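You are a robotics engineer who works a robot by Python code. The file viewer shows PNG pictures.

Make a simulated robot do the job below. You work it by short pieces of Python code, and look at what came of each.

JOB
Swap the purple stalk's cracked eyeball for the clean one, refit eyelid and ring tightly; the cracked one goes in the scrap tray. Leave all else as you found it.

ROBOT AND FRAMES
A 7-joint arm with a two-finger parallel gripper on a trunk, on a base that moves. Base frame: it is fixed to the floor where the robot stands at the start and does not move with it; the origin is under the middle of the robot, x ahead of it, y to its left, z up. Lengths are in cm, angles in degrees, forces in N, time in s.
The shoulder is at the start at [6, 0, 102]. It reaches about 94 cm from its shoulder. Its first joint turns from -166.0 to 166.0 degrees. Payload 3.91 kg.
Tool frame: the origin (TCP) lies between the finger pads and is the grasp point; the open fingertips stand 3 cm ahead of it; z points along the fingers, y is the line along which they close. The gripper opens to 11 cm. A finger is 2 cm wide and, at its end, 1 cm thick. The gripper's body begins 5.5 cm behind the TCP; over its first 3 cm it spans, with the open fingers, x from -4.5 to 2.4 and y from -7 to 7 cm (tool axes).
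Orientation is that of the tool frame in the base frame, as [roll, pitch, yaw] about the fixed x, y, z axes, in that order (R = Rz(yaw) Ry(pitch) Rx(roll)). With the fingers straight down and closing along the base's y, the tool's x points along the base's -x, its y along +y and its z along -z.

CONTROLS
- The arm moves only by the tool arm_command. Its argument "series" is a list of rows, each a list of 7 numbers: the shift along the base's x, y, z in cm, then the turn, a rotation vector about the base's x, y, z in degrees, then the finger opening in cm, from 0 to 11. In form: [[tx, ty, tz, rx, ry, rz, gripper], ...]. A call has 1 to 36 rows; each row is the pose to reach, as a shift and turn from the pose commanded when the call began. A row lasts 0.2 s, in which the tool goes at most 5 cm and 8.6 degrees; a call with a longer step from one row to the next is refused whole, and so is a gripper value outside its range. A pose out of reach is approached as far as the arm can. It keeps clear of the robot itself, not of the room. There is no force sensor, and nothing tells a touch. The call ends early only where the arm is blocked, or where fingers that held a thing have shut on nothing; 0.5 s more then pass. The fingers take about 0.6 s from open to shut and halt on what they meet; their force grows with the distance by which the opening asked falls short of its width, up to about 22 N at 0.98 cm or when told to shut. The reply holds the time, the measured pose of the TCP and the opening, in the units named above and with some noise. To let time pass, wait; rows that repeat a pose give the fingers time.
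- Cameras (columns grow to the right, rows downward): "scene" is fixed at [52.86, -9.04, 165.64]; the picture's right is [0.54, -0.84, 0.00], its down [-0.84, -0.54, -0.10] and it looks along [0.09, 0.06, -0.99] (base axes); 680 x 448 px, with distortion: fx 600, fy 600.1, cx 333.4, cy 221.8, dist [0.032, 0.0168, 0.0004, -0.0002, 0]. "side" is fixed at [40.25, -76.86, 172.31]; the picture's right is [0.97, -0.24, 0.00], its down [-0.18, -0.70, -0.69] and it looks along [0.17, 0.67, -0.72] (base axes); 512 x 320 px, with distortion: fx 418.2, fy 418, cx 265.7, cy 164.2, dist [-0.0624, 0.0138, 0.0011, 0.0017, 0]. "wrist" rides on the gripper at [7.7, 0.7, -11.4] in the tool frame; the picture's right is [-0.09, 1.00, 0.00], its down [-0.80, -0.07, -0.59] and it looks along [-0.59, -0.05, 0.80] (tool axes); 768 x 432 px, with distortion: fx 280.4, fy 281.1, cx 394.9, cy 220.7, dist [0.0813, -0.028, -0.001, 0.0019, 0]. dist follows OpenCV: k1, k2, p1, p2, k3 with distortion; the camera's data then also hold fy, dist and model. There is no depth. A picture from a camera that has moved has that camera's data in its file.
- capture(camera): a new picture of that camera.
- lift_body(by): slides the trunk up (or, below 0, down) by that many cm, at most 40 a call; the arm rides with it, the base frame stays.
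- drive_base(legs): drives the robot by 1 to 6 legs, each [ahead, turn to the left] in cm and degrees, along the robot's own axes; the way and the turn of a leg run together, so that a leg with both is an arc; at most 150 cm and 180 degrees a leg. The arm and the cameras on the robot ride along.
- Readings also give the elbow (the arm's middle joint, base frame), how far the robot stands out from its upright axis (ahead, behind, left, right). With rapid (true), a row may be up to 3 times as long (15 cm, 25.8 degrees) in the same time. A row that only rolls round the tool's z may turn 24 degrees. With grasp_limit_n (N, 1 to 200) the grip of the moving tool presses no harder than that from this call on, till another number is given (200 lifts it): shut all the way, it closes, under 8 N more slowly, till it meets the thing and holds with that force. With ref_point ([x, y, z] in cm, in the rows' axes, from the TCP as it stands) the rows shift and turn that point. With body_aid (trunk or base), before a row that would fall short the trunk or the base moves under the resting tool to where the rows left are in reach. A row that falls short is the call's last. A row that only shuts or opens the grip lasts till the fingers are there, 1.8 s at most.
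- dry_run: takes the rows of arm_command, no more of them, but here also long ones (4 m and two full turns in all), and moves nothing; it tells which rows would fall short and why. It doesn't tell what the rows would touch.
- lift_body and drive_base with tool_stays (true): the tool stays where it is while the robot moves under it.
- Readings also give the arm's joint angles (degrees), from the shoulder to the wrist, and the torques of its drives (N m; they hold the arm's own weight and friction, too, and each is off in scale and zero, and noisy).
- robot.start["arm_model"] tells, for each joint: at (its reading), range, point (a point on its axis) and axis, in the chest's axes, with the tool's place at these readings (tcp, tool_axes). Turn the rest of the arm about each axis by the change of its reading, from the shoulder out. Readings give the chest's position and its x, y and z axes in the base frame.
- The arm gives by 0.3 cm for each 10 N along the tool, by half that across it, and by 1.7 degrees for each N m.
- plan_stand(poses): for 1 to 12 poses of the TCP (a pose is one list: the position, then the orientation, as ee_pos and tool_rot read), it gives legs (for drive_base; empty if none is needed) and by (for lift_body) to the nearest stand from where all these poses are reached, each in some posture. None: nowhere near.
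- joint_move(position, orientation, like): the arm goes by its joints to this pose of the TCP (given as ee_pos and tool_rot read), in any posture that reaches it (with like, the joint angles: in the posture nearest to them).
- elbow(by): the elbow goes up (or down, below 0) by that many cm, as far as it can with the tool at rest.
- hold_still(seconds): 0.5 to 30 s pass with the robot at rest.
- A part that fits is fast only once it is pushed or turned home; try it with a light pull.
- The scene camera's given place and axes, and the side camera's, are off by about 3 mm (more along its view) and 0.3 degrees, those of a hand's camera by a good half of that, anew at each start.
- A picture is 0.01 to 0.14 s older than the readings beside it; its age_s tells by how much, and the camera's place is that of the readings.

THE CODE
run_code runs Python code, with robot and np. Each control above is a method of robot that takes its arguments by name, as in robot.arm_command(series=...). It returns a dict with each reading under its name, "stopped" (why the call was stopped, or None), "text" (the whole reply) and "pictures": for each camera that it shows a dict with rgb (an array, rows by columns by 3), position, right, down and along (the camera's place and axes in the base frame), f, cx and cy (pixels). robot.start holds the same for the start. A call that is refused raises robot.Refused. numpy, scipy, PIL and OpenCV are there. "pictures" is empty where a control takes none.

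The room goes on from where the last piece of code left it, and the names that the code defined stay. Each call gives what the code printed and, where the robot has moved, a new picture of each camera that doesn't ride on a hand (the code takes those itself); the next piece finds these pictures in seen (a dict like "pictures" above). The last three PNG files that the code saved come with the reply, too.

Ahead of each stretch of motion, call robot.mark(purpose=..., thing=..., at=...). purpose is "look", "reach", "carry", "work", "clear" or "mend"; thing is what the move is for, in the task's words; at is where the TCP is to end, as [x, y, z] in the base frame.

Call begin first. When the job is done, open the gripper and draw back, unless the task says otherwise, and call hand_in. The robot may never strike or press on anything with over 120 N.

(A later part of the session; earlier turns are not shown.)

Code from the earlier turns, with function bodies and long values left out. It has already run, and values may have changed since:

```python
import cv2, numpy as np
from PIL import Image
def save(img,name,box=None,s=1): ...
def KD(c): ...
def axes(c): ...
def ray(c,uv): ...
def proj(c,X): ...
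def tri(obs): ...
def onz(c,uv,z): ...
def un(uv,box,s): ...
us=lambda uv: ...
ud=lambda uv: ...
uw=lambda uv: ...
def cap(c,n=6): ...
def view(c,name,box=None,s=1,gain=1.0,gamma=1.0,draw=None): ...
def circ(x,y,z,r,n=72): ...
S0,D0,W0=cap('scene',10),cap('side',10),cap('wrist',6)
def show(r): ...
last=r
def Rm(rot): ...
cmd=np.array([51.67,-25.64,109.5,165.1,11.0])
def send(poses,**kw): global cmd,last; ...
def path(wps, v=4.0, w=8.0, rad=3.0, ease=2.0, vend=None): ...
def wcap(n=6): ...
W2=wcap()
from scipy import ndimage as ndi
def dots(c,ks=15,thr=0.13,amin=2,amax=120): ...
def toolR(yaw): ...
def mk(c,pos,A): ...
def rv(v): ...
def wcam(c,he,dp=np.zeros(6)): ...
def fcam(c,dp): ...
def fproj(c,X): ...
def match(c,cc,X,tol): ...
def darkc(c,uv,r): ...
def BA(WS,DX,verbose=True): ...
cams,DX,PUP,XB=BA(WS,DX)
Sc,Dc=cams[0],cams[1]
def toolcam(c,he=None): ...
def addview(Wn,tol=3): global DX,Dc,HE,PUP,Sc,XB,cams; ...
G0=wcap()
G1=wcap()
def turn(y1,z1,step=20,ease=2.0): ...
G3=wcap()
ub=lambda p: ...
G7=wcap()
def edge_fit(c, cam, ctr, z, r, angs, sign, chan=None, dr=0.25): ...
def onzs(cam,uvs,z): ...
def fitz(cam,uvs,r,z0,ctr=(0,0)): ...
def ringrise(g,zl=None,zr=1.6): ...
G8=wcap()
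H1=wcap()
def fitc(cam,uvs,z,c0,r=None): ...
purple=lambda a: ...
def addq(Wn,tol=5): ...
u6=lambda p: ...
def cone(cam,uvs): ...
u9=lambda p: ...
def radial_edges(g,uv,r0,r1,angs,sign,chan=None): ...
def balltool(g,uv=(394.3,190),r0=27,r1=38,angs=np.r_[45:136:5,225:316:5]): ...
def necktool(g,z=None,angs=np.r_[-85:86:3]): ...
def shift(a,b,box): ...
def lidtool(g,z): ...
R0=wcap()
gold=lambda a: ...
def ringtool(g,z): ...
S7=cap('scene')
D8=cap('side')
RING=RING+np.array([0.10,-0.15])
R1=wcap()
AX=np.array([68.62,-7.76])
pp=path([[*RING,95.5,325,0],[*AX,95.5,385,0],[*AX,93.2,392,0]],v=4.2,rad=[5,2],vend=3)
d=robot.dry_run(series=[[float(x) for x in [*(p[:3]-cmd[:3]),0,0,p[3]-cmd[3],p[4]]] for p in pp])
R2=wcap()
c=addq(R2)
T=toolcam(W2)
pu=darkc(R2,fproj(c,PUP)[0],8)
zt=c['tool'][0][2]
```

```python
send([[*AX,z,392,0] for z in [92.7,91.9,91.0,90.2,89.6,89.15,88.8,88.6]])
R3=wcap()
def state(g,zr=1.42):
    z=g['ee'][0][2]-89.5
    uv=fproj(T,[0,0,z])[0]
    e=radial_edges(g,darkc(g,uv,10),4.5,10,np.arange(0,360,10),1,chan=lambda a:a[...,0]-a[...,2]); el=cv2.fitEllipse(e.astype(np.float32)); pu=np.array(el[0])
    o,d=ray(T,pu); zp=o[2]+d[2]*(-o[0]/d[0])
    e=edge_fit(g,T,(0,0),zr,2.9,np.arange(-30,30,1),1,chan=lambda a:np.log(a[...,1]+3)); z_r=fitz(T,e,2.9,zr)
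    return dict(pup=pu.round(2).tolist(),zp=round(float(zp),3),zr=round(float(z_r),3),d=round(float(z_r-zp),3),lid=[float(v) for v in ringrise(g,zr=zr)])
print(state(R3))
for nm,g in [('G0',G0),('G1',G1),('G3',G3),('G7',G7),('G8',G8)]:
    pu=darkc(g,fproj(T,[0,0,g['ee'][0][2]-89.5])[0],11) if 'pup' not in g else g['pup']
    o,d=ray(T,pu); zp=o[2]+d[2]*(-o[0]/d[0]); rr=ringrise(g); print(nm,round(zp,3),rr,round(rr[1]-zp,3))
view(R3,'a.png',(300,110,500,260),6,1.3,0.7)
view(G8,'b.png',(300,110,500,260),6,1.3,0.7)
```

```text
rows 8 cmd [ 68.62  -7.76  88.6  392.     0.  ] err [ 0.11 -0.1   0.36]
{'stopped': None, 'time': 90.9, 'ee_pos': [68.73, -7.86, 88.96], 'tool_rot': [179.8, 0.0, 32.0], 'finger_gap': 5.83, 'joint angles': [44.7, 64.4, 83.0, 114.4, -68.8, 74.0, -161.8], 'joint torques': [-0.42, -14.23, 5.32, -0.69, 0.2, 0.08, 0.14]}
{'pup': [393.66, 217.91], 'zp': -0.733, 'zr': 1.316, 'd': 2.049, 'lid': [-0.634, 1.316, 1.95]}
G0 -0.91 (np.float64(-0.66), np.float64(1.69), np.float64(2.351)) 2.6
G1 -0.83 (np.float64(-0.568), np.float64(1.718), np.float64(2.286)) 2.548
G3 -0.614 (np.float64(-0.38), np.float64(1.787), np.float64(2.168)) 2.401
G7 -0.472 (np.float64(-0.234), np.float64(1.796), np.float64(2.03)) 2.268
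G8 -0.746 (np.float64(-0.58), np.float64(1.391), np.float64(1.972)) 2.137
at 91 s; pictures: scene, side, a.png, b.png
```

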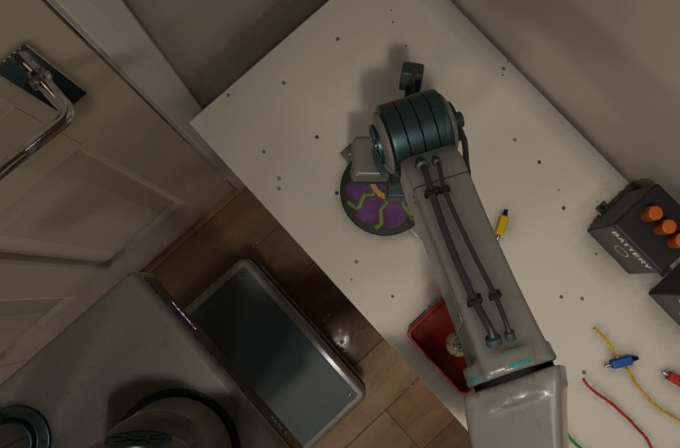

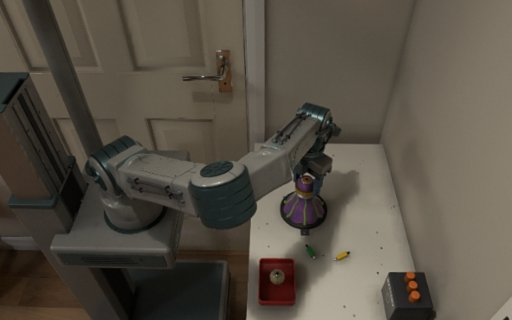

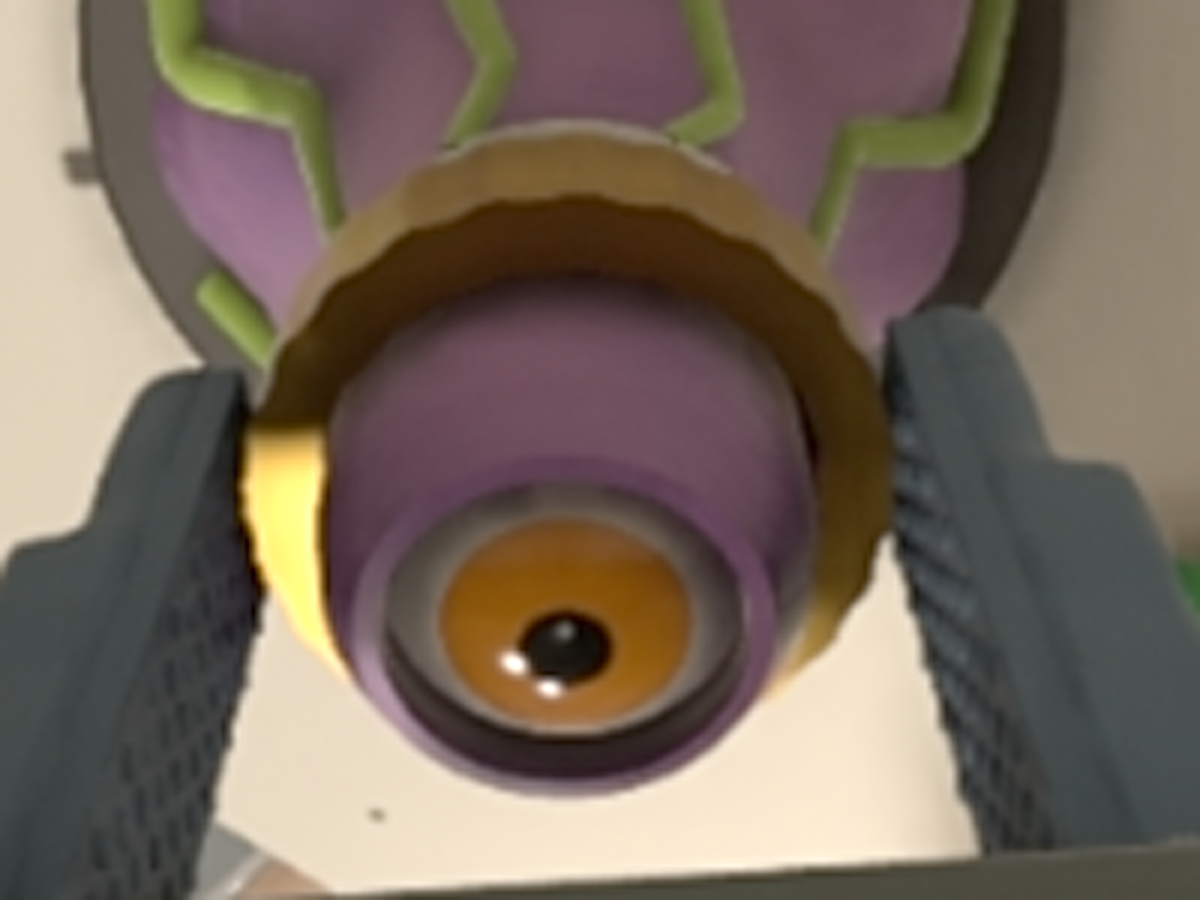

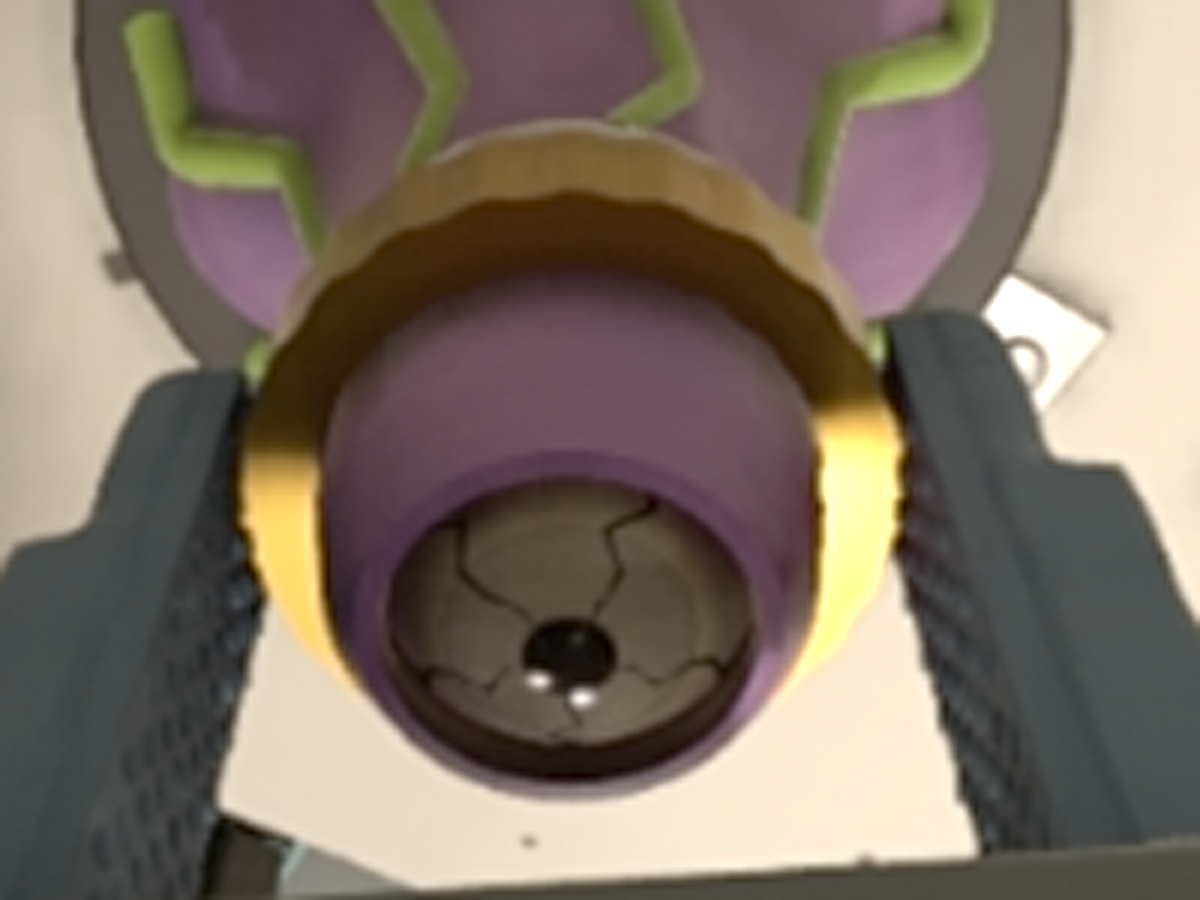

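```python
def turn2(y1,p1,step=20,ease=2.0):
    y0,p0=cmd[3],cmd[:3].copy(); L=abs(y1-y0)/step; n=int(np.ceil(L+ease))
    t=np.linspace(0,n,n*50+1); vel=np.minimum(1,np.minimum(t/ease,(n-t)/ease))
    s=np.r_[0,np.cumsum((vel[1:]+vel[:-1])/2)]; s=(s/s[-1])[50::50]
    return [[*(p0+(np.array(p1)-p0)*k),y0+(y1-y0)*k,cmd[4]] for k in s]
AU=[68.60,-7.84]; AS=[68.62,-7.76]
robot.mark(purpose='work',thing='ring (screw it on)',at=[*AU,88.6])
send(turn2(12,[*AU,88.55]))
R4=wcap(); print(state(R4,1.35))
view(R4,'a.png',(300,110,500,260),6,1.3,0.7)
```

```text
rows 21 cmd [68.6  -7.84 88.55 12.    0.  ] err [ 0.21 -0.05  0.22]
{'stopped': None, 'time': 95.5, 'ee_pos': [68.81, -7.89, 88.77], 'tool_rot': [179.9, -0.3, 12.0], 'finger_gap': 5.79, 'joint angles': [-6.6, 26.7, 3.8, 114.6, -2.7, 38.6, 165.2], 'joint torques': [-0.25, -13.34, -0.6, -3.92, -0.46, 0.36, 0.09]}
{'pup': [393.92, 219.98], 'zp': -0.9, 'zr': 1.348, 'd': 2.248, 'lid': [-0.76, 1.348, 2.108]}
at 95 s; pictures: scene, side, a.png
```

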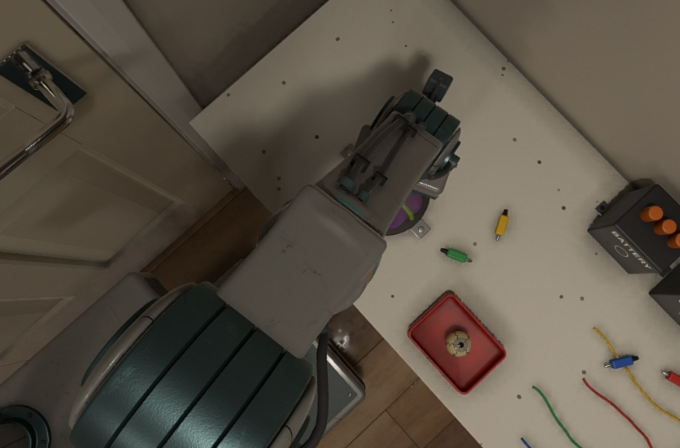

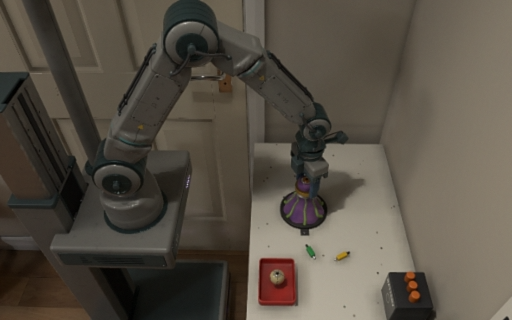

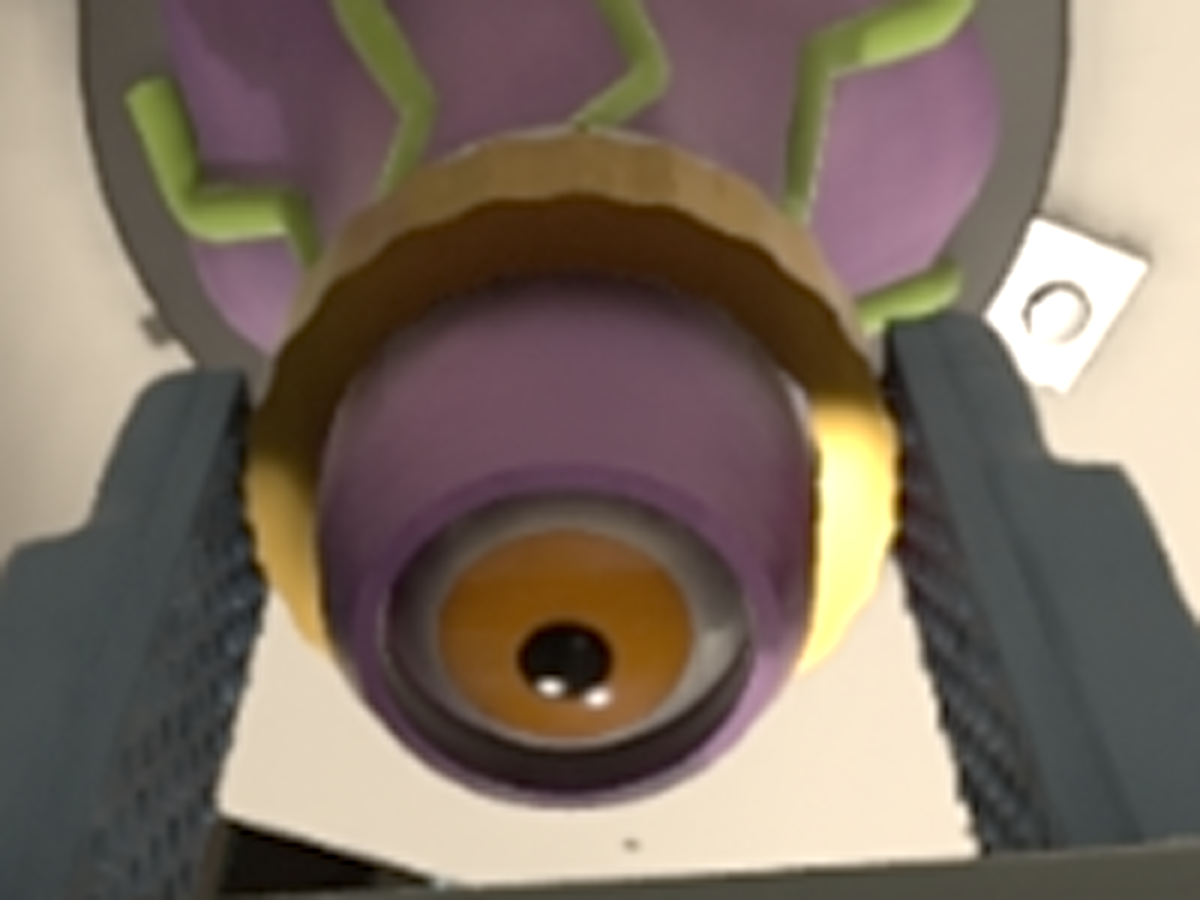

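```python
robot.mark(purpose='work',thing='ring (regrip and screw it on)',at=[*AU,88.45])
send([[*AU,88.62,12,7.0]])
send(turn2(392,[*AS,88.62],step=23))
send([[*AS,88.62,392,0]])
R5=wcap(); print(state(R5,1.35))
send(turn2(12,[*AU,88.42]))
R6=wcap(); print(state(R6,1.35))
view(R5,'a.png',(300,110,500,260),6,1.3,0.7)
view(R6,'b.png',(300,110,500,260),6,1.3,0.7)
```

```text
rows 1 cmd [68.6  -7.84 88.62 12.    7.  ] err [ 0.12 -0.07  0.08]
{'stopped': None, 'time': 96.2, 'ee_pos': [68.72, -7.91, 88.7], 'tool_rot': [179.9, -0.2, 11.9], 'finger_gap': 6.98, 'joint angles': [-8.1, 26.7, 1.9, 114.8, -1.3, 38.3, 164.0], 'joint torques': [-0.54, -16.26, 0.0, -6.43, -0.22, 0.09, 0.11]}
rows 19 cmd [ 68.62  -7.76  88.62 392.     7.  ] err [ 0.05 -0.04  0.12]
{'stopped': None, 'time': 100.4, 'ee_pos': [68.67, -7.8, 88.74], 'tool_rot': [179.8, -0.2, 32.0], 'finger_gap': 6.98, 'joint angles': [44.2, 61.5, 80.2, 114.9, -67.1, 70.2, -162.7], 'joint torques': [-0.65, -16.37, 7.82, -3.74, -0.14, -0.04, 0.11]}
rows 1 cmd [ 68.62  -7.76  88.62 392.     0.  ] err [ 0.17 -0.14  0.01]
{'stopped': None, 'time': 101.4, 'ee_pos': [68.79, -7.9, 88.63], 'tool_rot': [179.9, -0.2, 31.9], 'finger_gap': 5.76, 'joint angles': [44.2, 61.5, 80.2, 114.8, -67.0, 70.2, -162.8], 'joint torques': [-1.4, -15.18, 8.56, -2.58, 0.52, -0.03, 0.04]}
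{'pup': [393.59, 220.72], 'zp': -0.957, 'zr': 1.316, 'd': 2.273, 'lid': [-0.799, 1.316, 2.115]}
rows 21 cmd [68.6  -7.84 88.42 12.    0.  ] err [ 0.16 -0.07  0.08]
{'stopped': None, 'time': 105.9, 'ee_pos': [68.76, -7.91, 88.5], 'tool_rot': [179.9, -0.3, 11.9], 'finger_gap': 5.77, 'joint angles': [-8.3, 26.8, 1.7, 114.9, -1.1, 38.0, 163.7], 'joint torques': [-0.5, -15.45, -0.58, -4.56, -0.17, 0.61, 0.12]}
{'pup': [393.7, 222.66], 'zp': -1.11, 'zr': 1.354, 'd': 2.464, 'lid': [-0.946, 1.354, 2.3]}
at 106 s; pictures: scene, side, a.png, b.png
```

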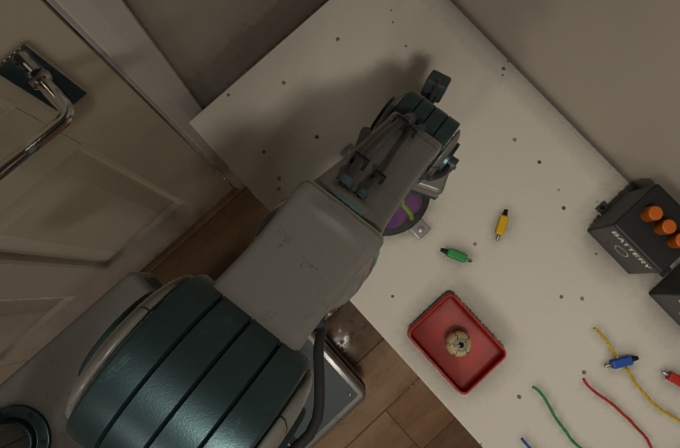

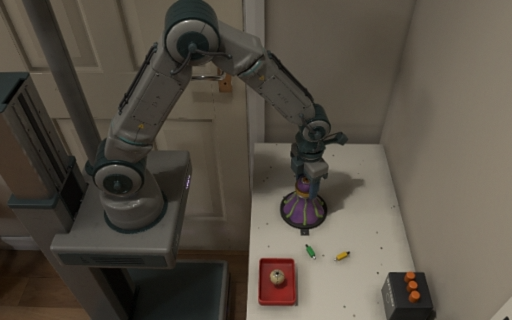

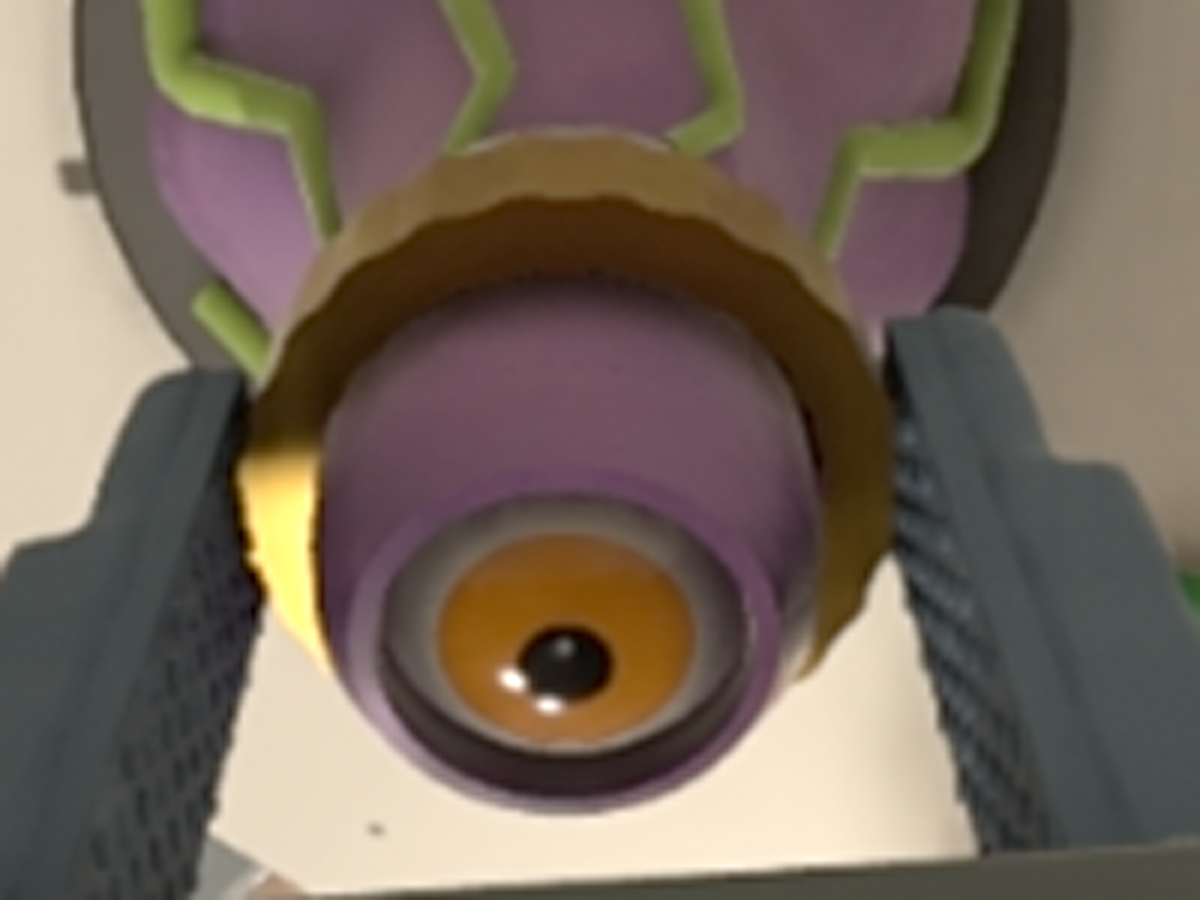

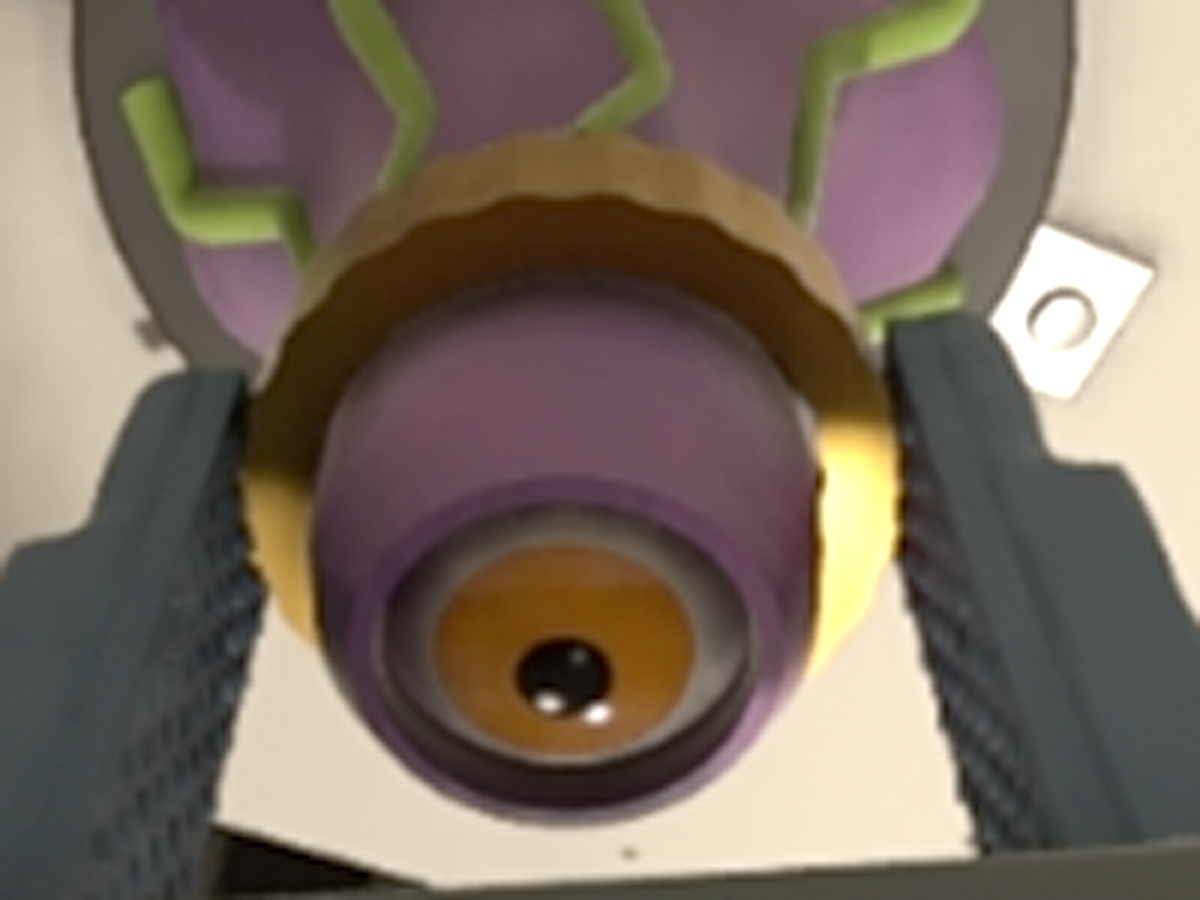

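```python
robot.mark(purpose='work',thing='ring (tighten it)',at=[*AU,88.4])
send([[*AU,88.45,12,7.0]])
send(turn2(212,[68.60,-7.81,88.45],step=23))
send([[68.60,-7.81,88.45,212,0]])
R7=wcap(); print(state(R7,1.35))
TT=[R7]
for k in range(5):
    send(turn2(cmd[3]-40,[68.60,cmd[1]-0.005,cmd[2]-0.017],step=16,ease=1.2))
    g=wcap(); TT.append(g); print(state(g,1.35))
    if abs(last['joint torques'][6]-0.09)>0.16 or last['stopped']: break
view(R7,'a.png',(300,110,500,260),6,1.3,0.7)
view(g,'b.png',(300,110,500,260),6,1.3,0.7)
```

```text
rows 1 cmd [68.6  -7.84 88.45 12.    7.  ] err [-0.05 -0.16  0.11]
{'stopped': None, 'time': 106.5, 'ee_pos': [68.55, -8.0, 88.56], 'tool_rot': [179.9, -0.1, 11.8], 'finger_gap': 6.98, 'joint angles': [-10.7, 26.8, -1.3, 115.0, 1.1, 38.0, 162.0], 'joint torques': [-0.68, -16.31, 0.1, -5.47, -0.23, -0.09, 0.11]}
rows 11 cmd [ 68.6   -7.81  88.45 212.     7.  ] err [-0.03 -0.18  0.15]
{'stopped': None, 'time': 109.1, 'ee_pos': [68.57, -7.99, 88.6], 'tool_rot': [180.0, 0.1, -147.8], 'finger_gap': 6.98, 'joint angles': [27.4, 35.5, 47.2, 114.8, -36.5, 45.4, -6.0], 'joint torques': [-1.25, -15.56, 3.93, -5.03, -0.08, -0.06, 0.12]}
rows 1 cmd [ 68.6   -7.81  88.45 212.     0.  ] err [-0.03 -0.14  0.14]
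{'stopped': None, 'time': 110.1, 'ee_pos': [68.57, -7.95, 88.59], 'tool_rot': [179.9, 0.1, -147.9], 'finger_gap': 5.82, 'joint angles': [27.3, 35.5, 47.0, 114.8, -36.4, 45.4, -5.8], 'joint torques': [-0.49, -14.88, 4.04, -5.5, -0.1, 0.13, -0.03]}
{'pup': [395.25, 220.96], 'zp': -0.986, 'zr': 1.554, 'd': 2.539, 'lid': [-0.633, 1.554, 2.187]}
rows 4 cmd [ 68.6   -7.82  88.43 172.     0.  ] err [-0.03 -0.14  0.14]
{'stopped': None, 'time': 111.3, 'ee_pos': [68.57, -7.95, 88.57], 'tool_rot': [179.8, 0.1, 172.0], 'finger_gap': 5.82, 'joint angles': [20.6, 32.0, 37.8, 114.9, -28.6, 42.3, 27.7], 'joint torques': [-1.14, -15.29, 3.03, -5.65, 0.08, 0.12, 0.12]}
{'pup': [395.19, 220.87], 'zp': -0.978, 'zr': 1.548, 'd': 2.526, 'lid': [-0.614, 1.548, 2.162]}
rows 4 cmd [ 68.6   -7.82  88.42 132.     0.  ] err [ 0.1  -0.05  0.11]
{'stopped': None, 'time': 112.4, 'ee_pos': [68.7, -7.87, 88.53], 'tool_rot': [179.8, 0.2, 131.7], 'finger_gap': 5.82, 'joint angles': [11.9, 29.2, 26.6, 115.1, -20.0, 39.8, 60.7], 'joint torques': [-2.06, -15.46, 2.8, -4.64, 0.34, 0.07, 0.1]}
{'pup': [394.76, 220.86], 'zp': -0.974, 'zr': 1.54, 'd': 2.515, 'lid': [-0.646, 1.54, 2.186]}
rows 4 cmd [68.6  -7.82 88.4  92.    0.  ] err [ 0.11 -0.06  0.11]
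{'stopped': None, 'time': 113.5, 'ee_pos': [68.71, -7.88, 88.51], 'tool_rot': [180.0, 0.0, 92.0], 'finger_gap': 5.82, 'joint angles': [4.9, 28.0, 17.8, 115.0, -13.1, 38.8, 94.4], 'joint torques': [-1.22, -16.44, 1.45, -5.54, 0.11, -0.09, 0.13]}
{'pup': [394.19, 220.73], 'zp': -0.962, 'zr': 1.559, 'd': 2.52, 'lid': [-0.707, 1.559, 2.266]}
rows 4 cmd [68.6  -7.83 88.38 52.    0.  ] err [ 0.13 -0.01  0.11]
{'stopped': None, 'time': 114.6, 'ee_pos': [68.73, -7.84, 88.49], 'tool_rot': [179.9, -0.1, 53.0], 'finger_gap': 5.82, 'joint angles': [-3.9, 27.1, 7.1, 114.9, -5.1, 38.0, 126.4], 'joint torques': [-0.61, -15.5, 0.4, -5.94, 0.59, 0.0, 0.7]}
{'pup': [393.74, 221.91], 'zp': -1.052, 'zr': 1.455, 'd': 2.507, 'lid': [-0.786, 1.455, 2.242]}
at 115 s; pictures: scene, side, a.png, b.png
```

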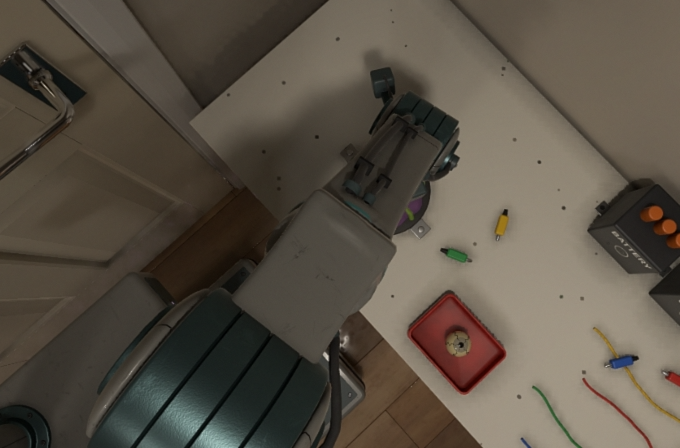

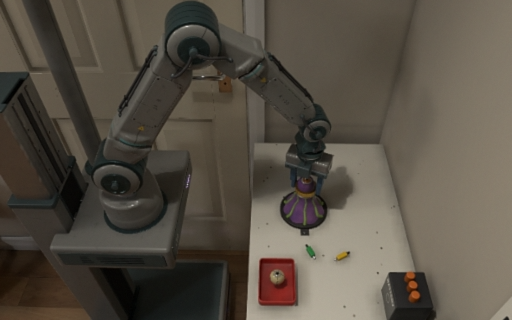

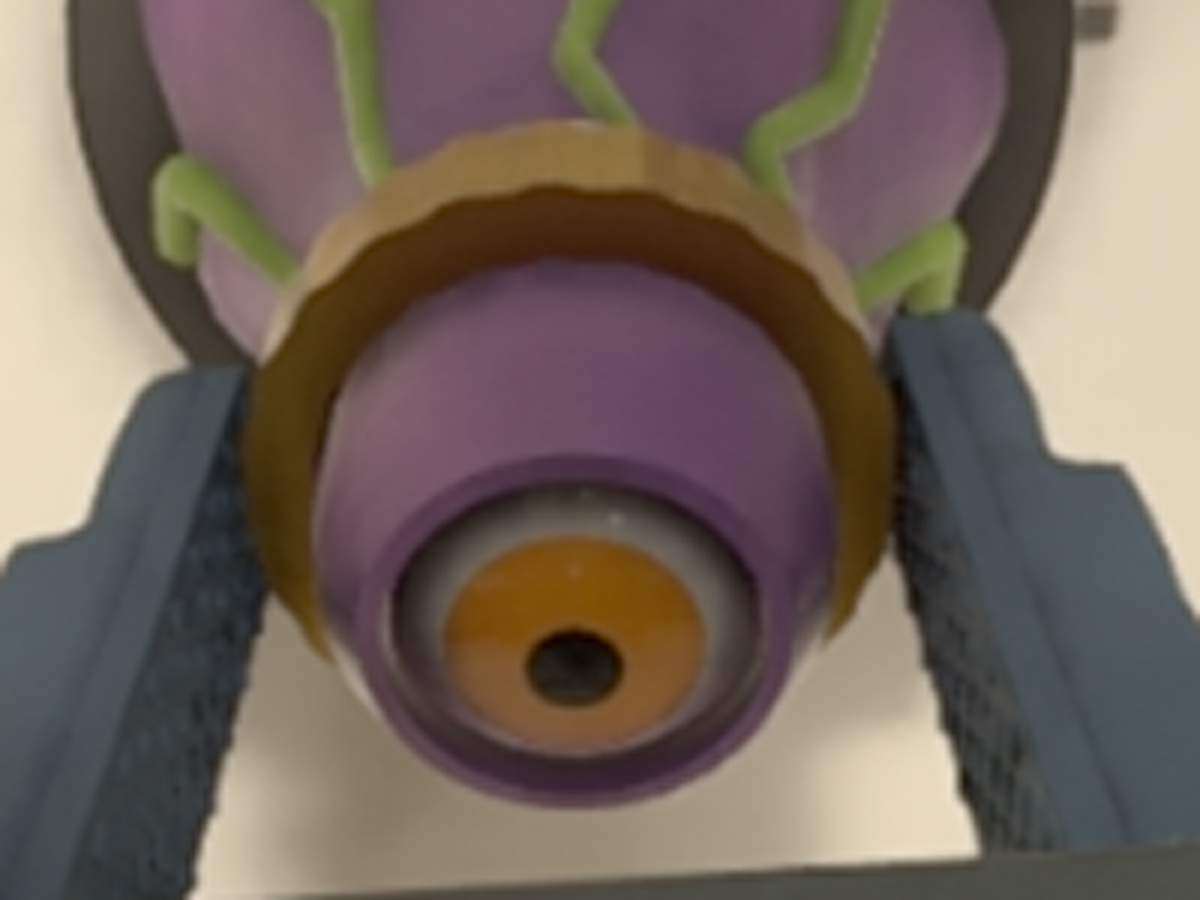

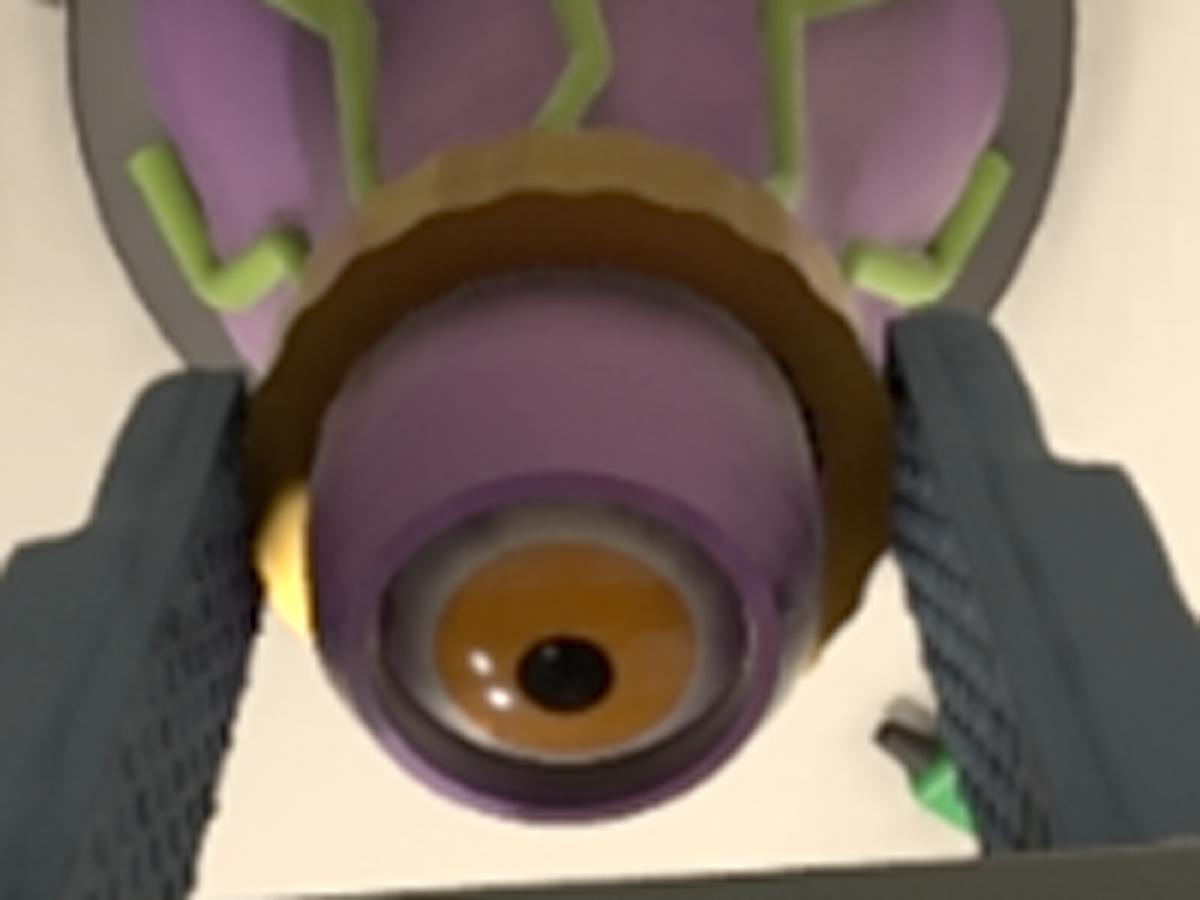

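```python
def unwrap(g,zr):
    a=np.radians(np.linspace(-60,60,961)); z=np.linspace(zr+1.9,zr-0.6,100)
    A,Z=np.meshgrid(a,z); X=np.c_[2.9*np.cos(A).ravel(),2.9*np.sin(A).ravel(),Z.ravel()]
    uv=fproj(T,X); im=np.stack([ndi.map_coordinates(g['rgbf'][...,k],[uv[:,1],uv[:,0]],order=3).reshape(A.shape) for k in range(3)],-1)
    return np.clip(255*np.clip(im/im[30:65].mean()*0.36,0,1)**0.9,0,255).astype(np.uint8)
def phase(g,zr):
    e=edge_fit(g,T,(0,0),zr,2.9,np.arange(-45,45,.5),1,chan=lambda a:np.log(a[...,1]+3),dr=0.18); X=onzs(T,e,zr)
    a=np.arctan2(X[:,1],X[:,0]); r=np.hypot(X[:,0],X[:,1]); out=[]
    for n in [24]:
        M=np.c_[np.cos(n*a),np.sin(n*a),np.ones(len(a)),a,a*a]; p=np.linalg.lstsq(M,r,rcond=None)[0]; out.append((n,round(float(np.hypot(*p[:2])),3),round(float(np.degrees(np.arctan2(p[1],p[0]))/n),1)))
    return out
ims=[]
for g in TT+[G0,G1]:
    zr=ringrise(g,zr=1.5)[1]; print(g['cmd'][3],zr,phase(g,zr)); ims+= [unwrap(g,zr),np.zeros((6,961,3),np.uint8)]
Image.fromarray(np.vstack(ims)).save('a.png')
```

```text
212.0 1.553 [(24, 0.025, 2.1)]
172.0 1.546 [(24, 0.025, 2.1)]
132.0 1.539 [(24, 0.024, 2.1)]
92.0 1.558 [(24, 0.025, 1.9)]
52.0 1.454 [(24, 0.025, -1.7)]
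15.0 1.689 [(24, 0.026, -1.9)]
105.0 1.719 [(24, 0.024, -1.8)]
at 115 s; pictures: a.png
```

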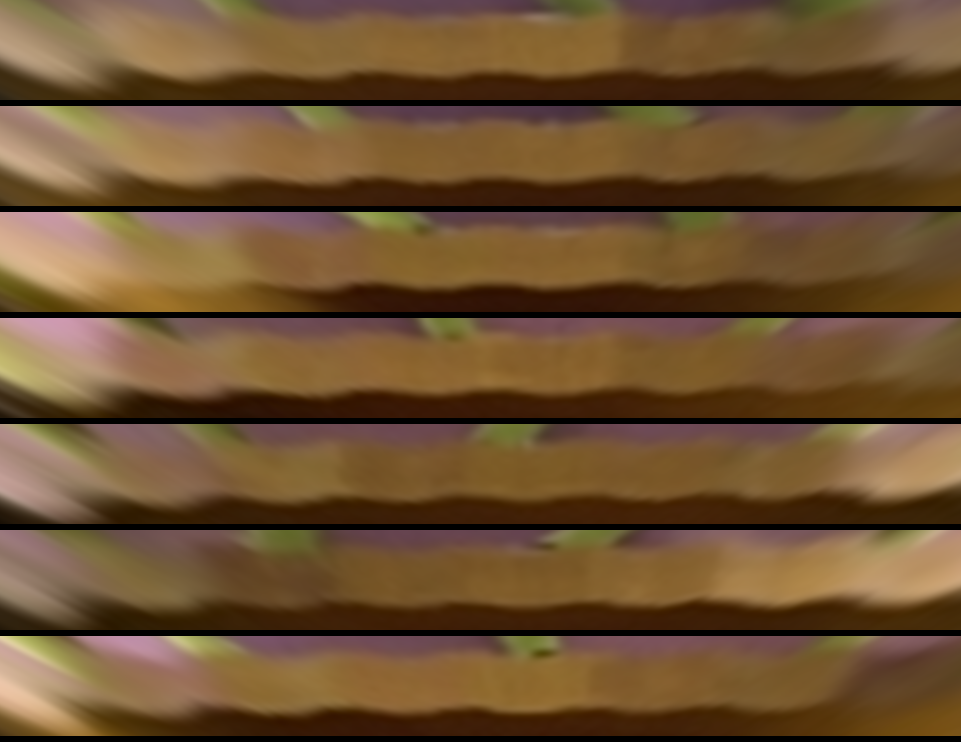

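```python
x,y,z=cmd[:3]
send([[x,y,z,49,0],[x,y,z,46,0],[x,y,z+0.2,46,0]])
R8=wcap(); print(state(R8,1.5)); zr=ringrise(R8,zr=1.5)[1]; print(phase(R8,zr))
view(R8,'b.png',(300,110,500,260),6,1.3,0.7)
```

```text
rows 3 cmd [68.6  -7.83 88.58 46.    0.  ] err [ 0.11 -0.12 -0.09]
{'stopped': None, 'time': 115.4, 'ee_pos': [68.71, -7.95, 88.49], 'tool_rot': [179.9, -0.1, 46.8], 'finger_gap': 5.87, 'joint angles': [-5.3, 27.1, 5.4, 114.9, -3.9, 38.2, 131.5], 'joint torques': [-0.69, -18.85, -0.2, -6.89, 0.27, 0.16, 0.55]}
{'pup': [393.71, 222.61], 'zp': -1.106, 'zr': 1.379, 'd': 2.485, 'lid': [-0.844, 1.379, 2.223]}
[(24, 0.027, -6.7)]
at 115 s; pictures: scene, side, b.png
```

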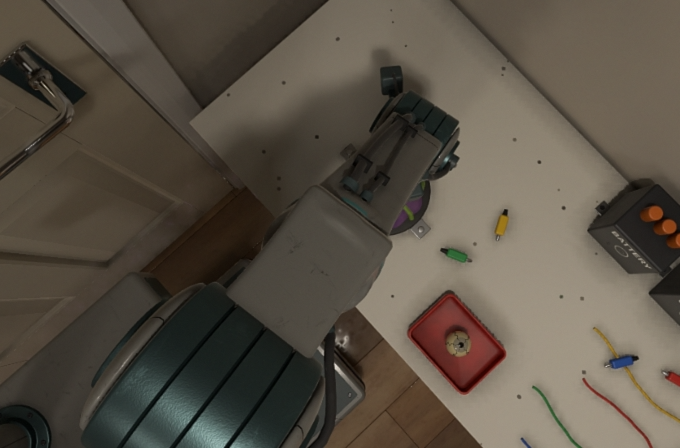

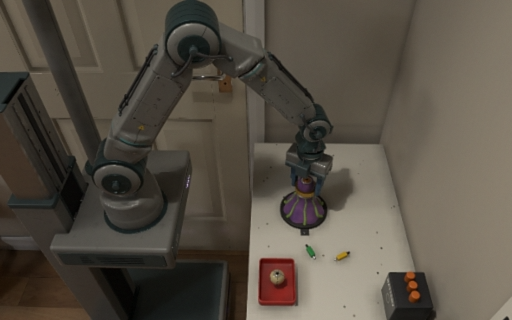

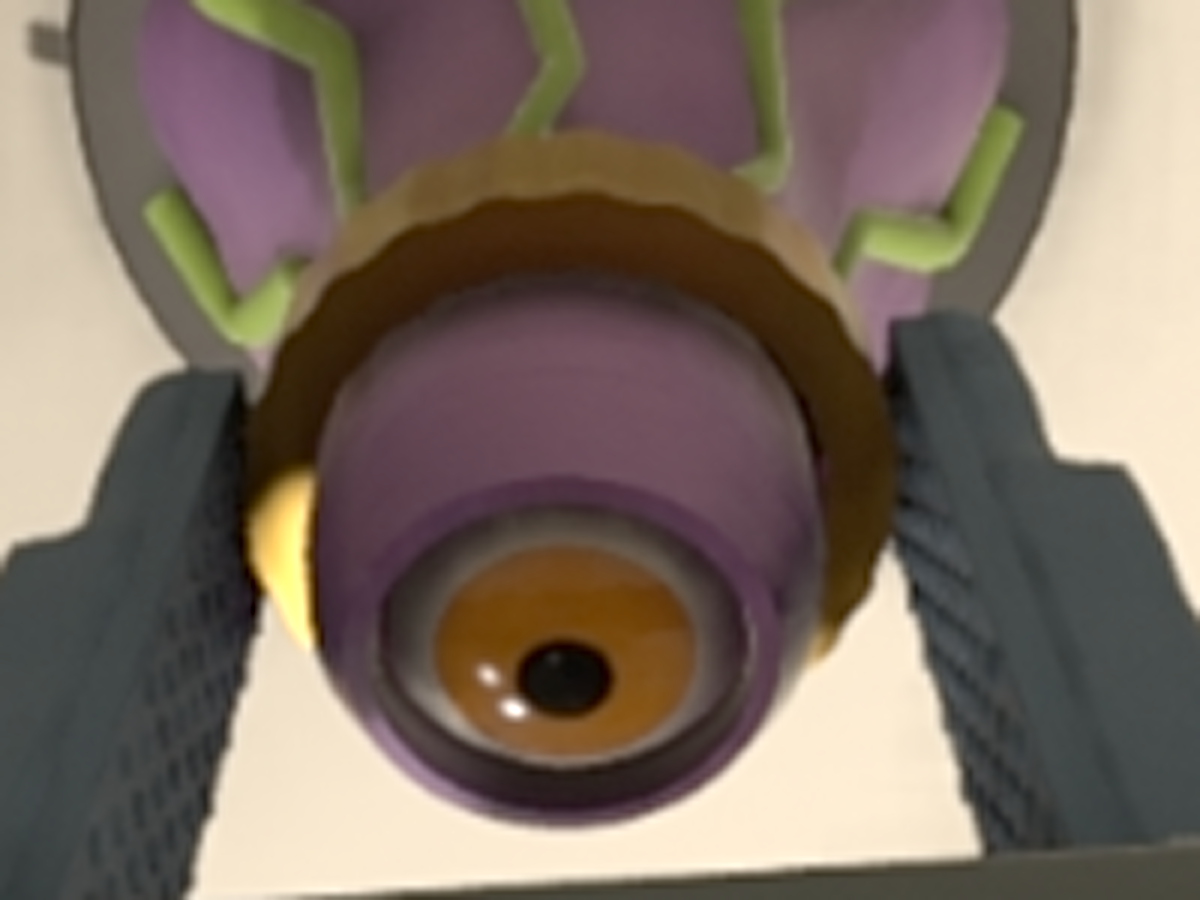

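```python
robot.mark(purpose='clear',thing='ring',at=[54,-18,106])
send([[x,y,cmd[2],46.5,7.6]])
R9=wcap()
send(path([[x,y,99,46.5,10],[54,-18,106,46.5,11]],v=4.5,rad=4))
S9=cap('scene',10); D9=cap('side',10); W9=wcap()
a=view(S0,'t.png',(355,145,430,215),8,1.4,0.8); b=view(S9,'t.png',(355,145,430,215),8,1.4,0.8)
c1=view(D0,'t.png',(286,170,326,210),15,1.4,0.8); c2=view(D9,'t.png',(286,170,326,210),15,1.4,0.8)
import os; os.remove('t.png')
Image.fromarray(np.vstack([np.hstack([a,b]),np.hstack([c1,c2])])).save('a.png')
print('ring shift in side view (px)',shift(D0,D9,(298,192,314,203)),'base',shift(D0,D9,(285,205,325,235)),'px per cm',np.diff(fproj(Dc,[[68,-10.8,86],[68,-10.8,87]]),axis=0))
view(S9,'b.png',None,2,1.1)
view(W9,'c.png',None,2,1.1)
```

```text
rows 1 cmd [68.6  -7.83 88.58 46.5   7.6 ] err [ 0.13 -0.08  0.17]
{'stopped': None, 'time': 116.0, 'ee_pos': [68.73, -7.91, 88.75], 'tool_rot': [179.9, -0.1, 46.4], 'finger_gap': 7.67, 'joint angles': [-5.4, 26.9, 5.3, 114.7, -3.8, 38.5, 131.9], 'joint torques': [-0.87, -15.93, 0.01, -5.97, -0.09, 0.09, 0.11]}
rows 9 cmd [ 54.  -18.  106.   46.5  11. ] err [ 0.05 -0.05  0.24]
{'stopped': None, 'time': 118.3, 'ee_pos': [54.05, -18.05, 106.24], 'tool_rot': [-180.0, -0.2, 46.4], 'finger_gap': 10.93, 'joint angles': [9.0, -4.1, -1.2, 122.9, 0.2, 61.2, 108.5], 'joint torques': [-0.32, -7.67, 0.08, -8.04, -0.2, 0.13, 0.16]}
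ring shift in side view (px) (array([-0.2 ,  0.29], dtype=float32), 0.775) base (array([0.12, 0.26], dtype=float32), 0.96) px per cm [[ 0.27115945 -2.41155237]]
at 118 s; pictures: scene, side, a.png, b.png, c.png
```

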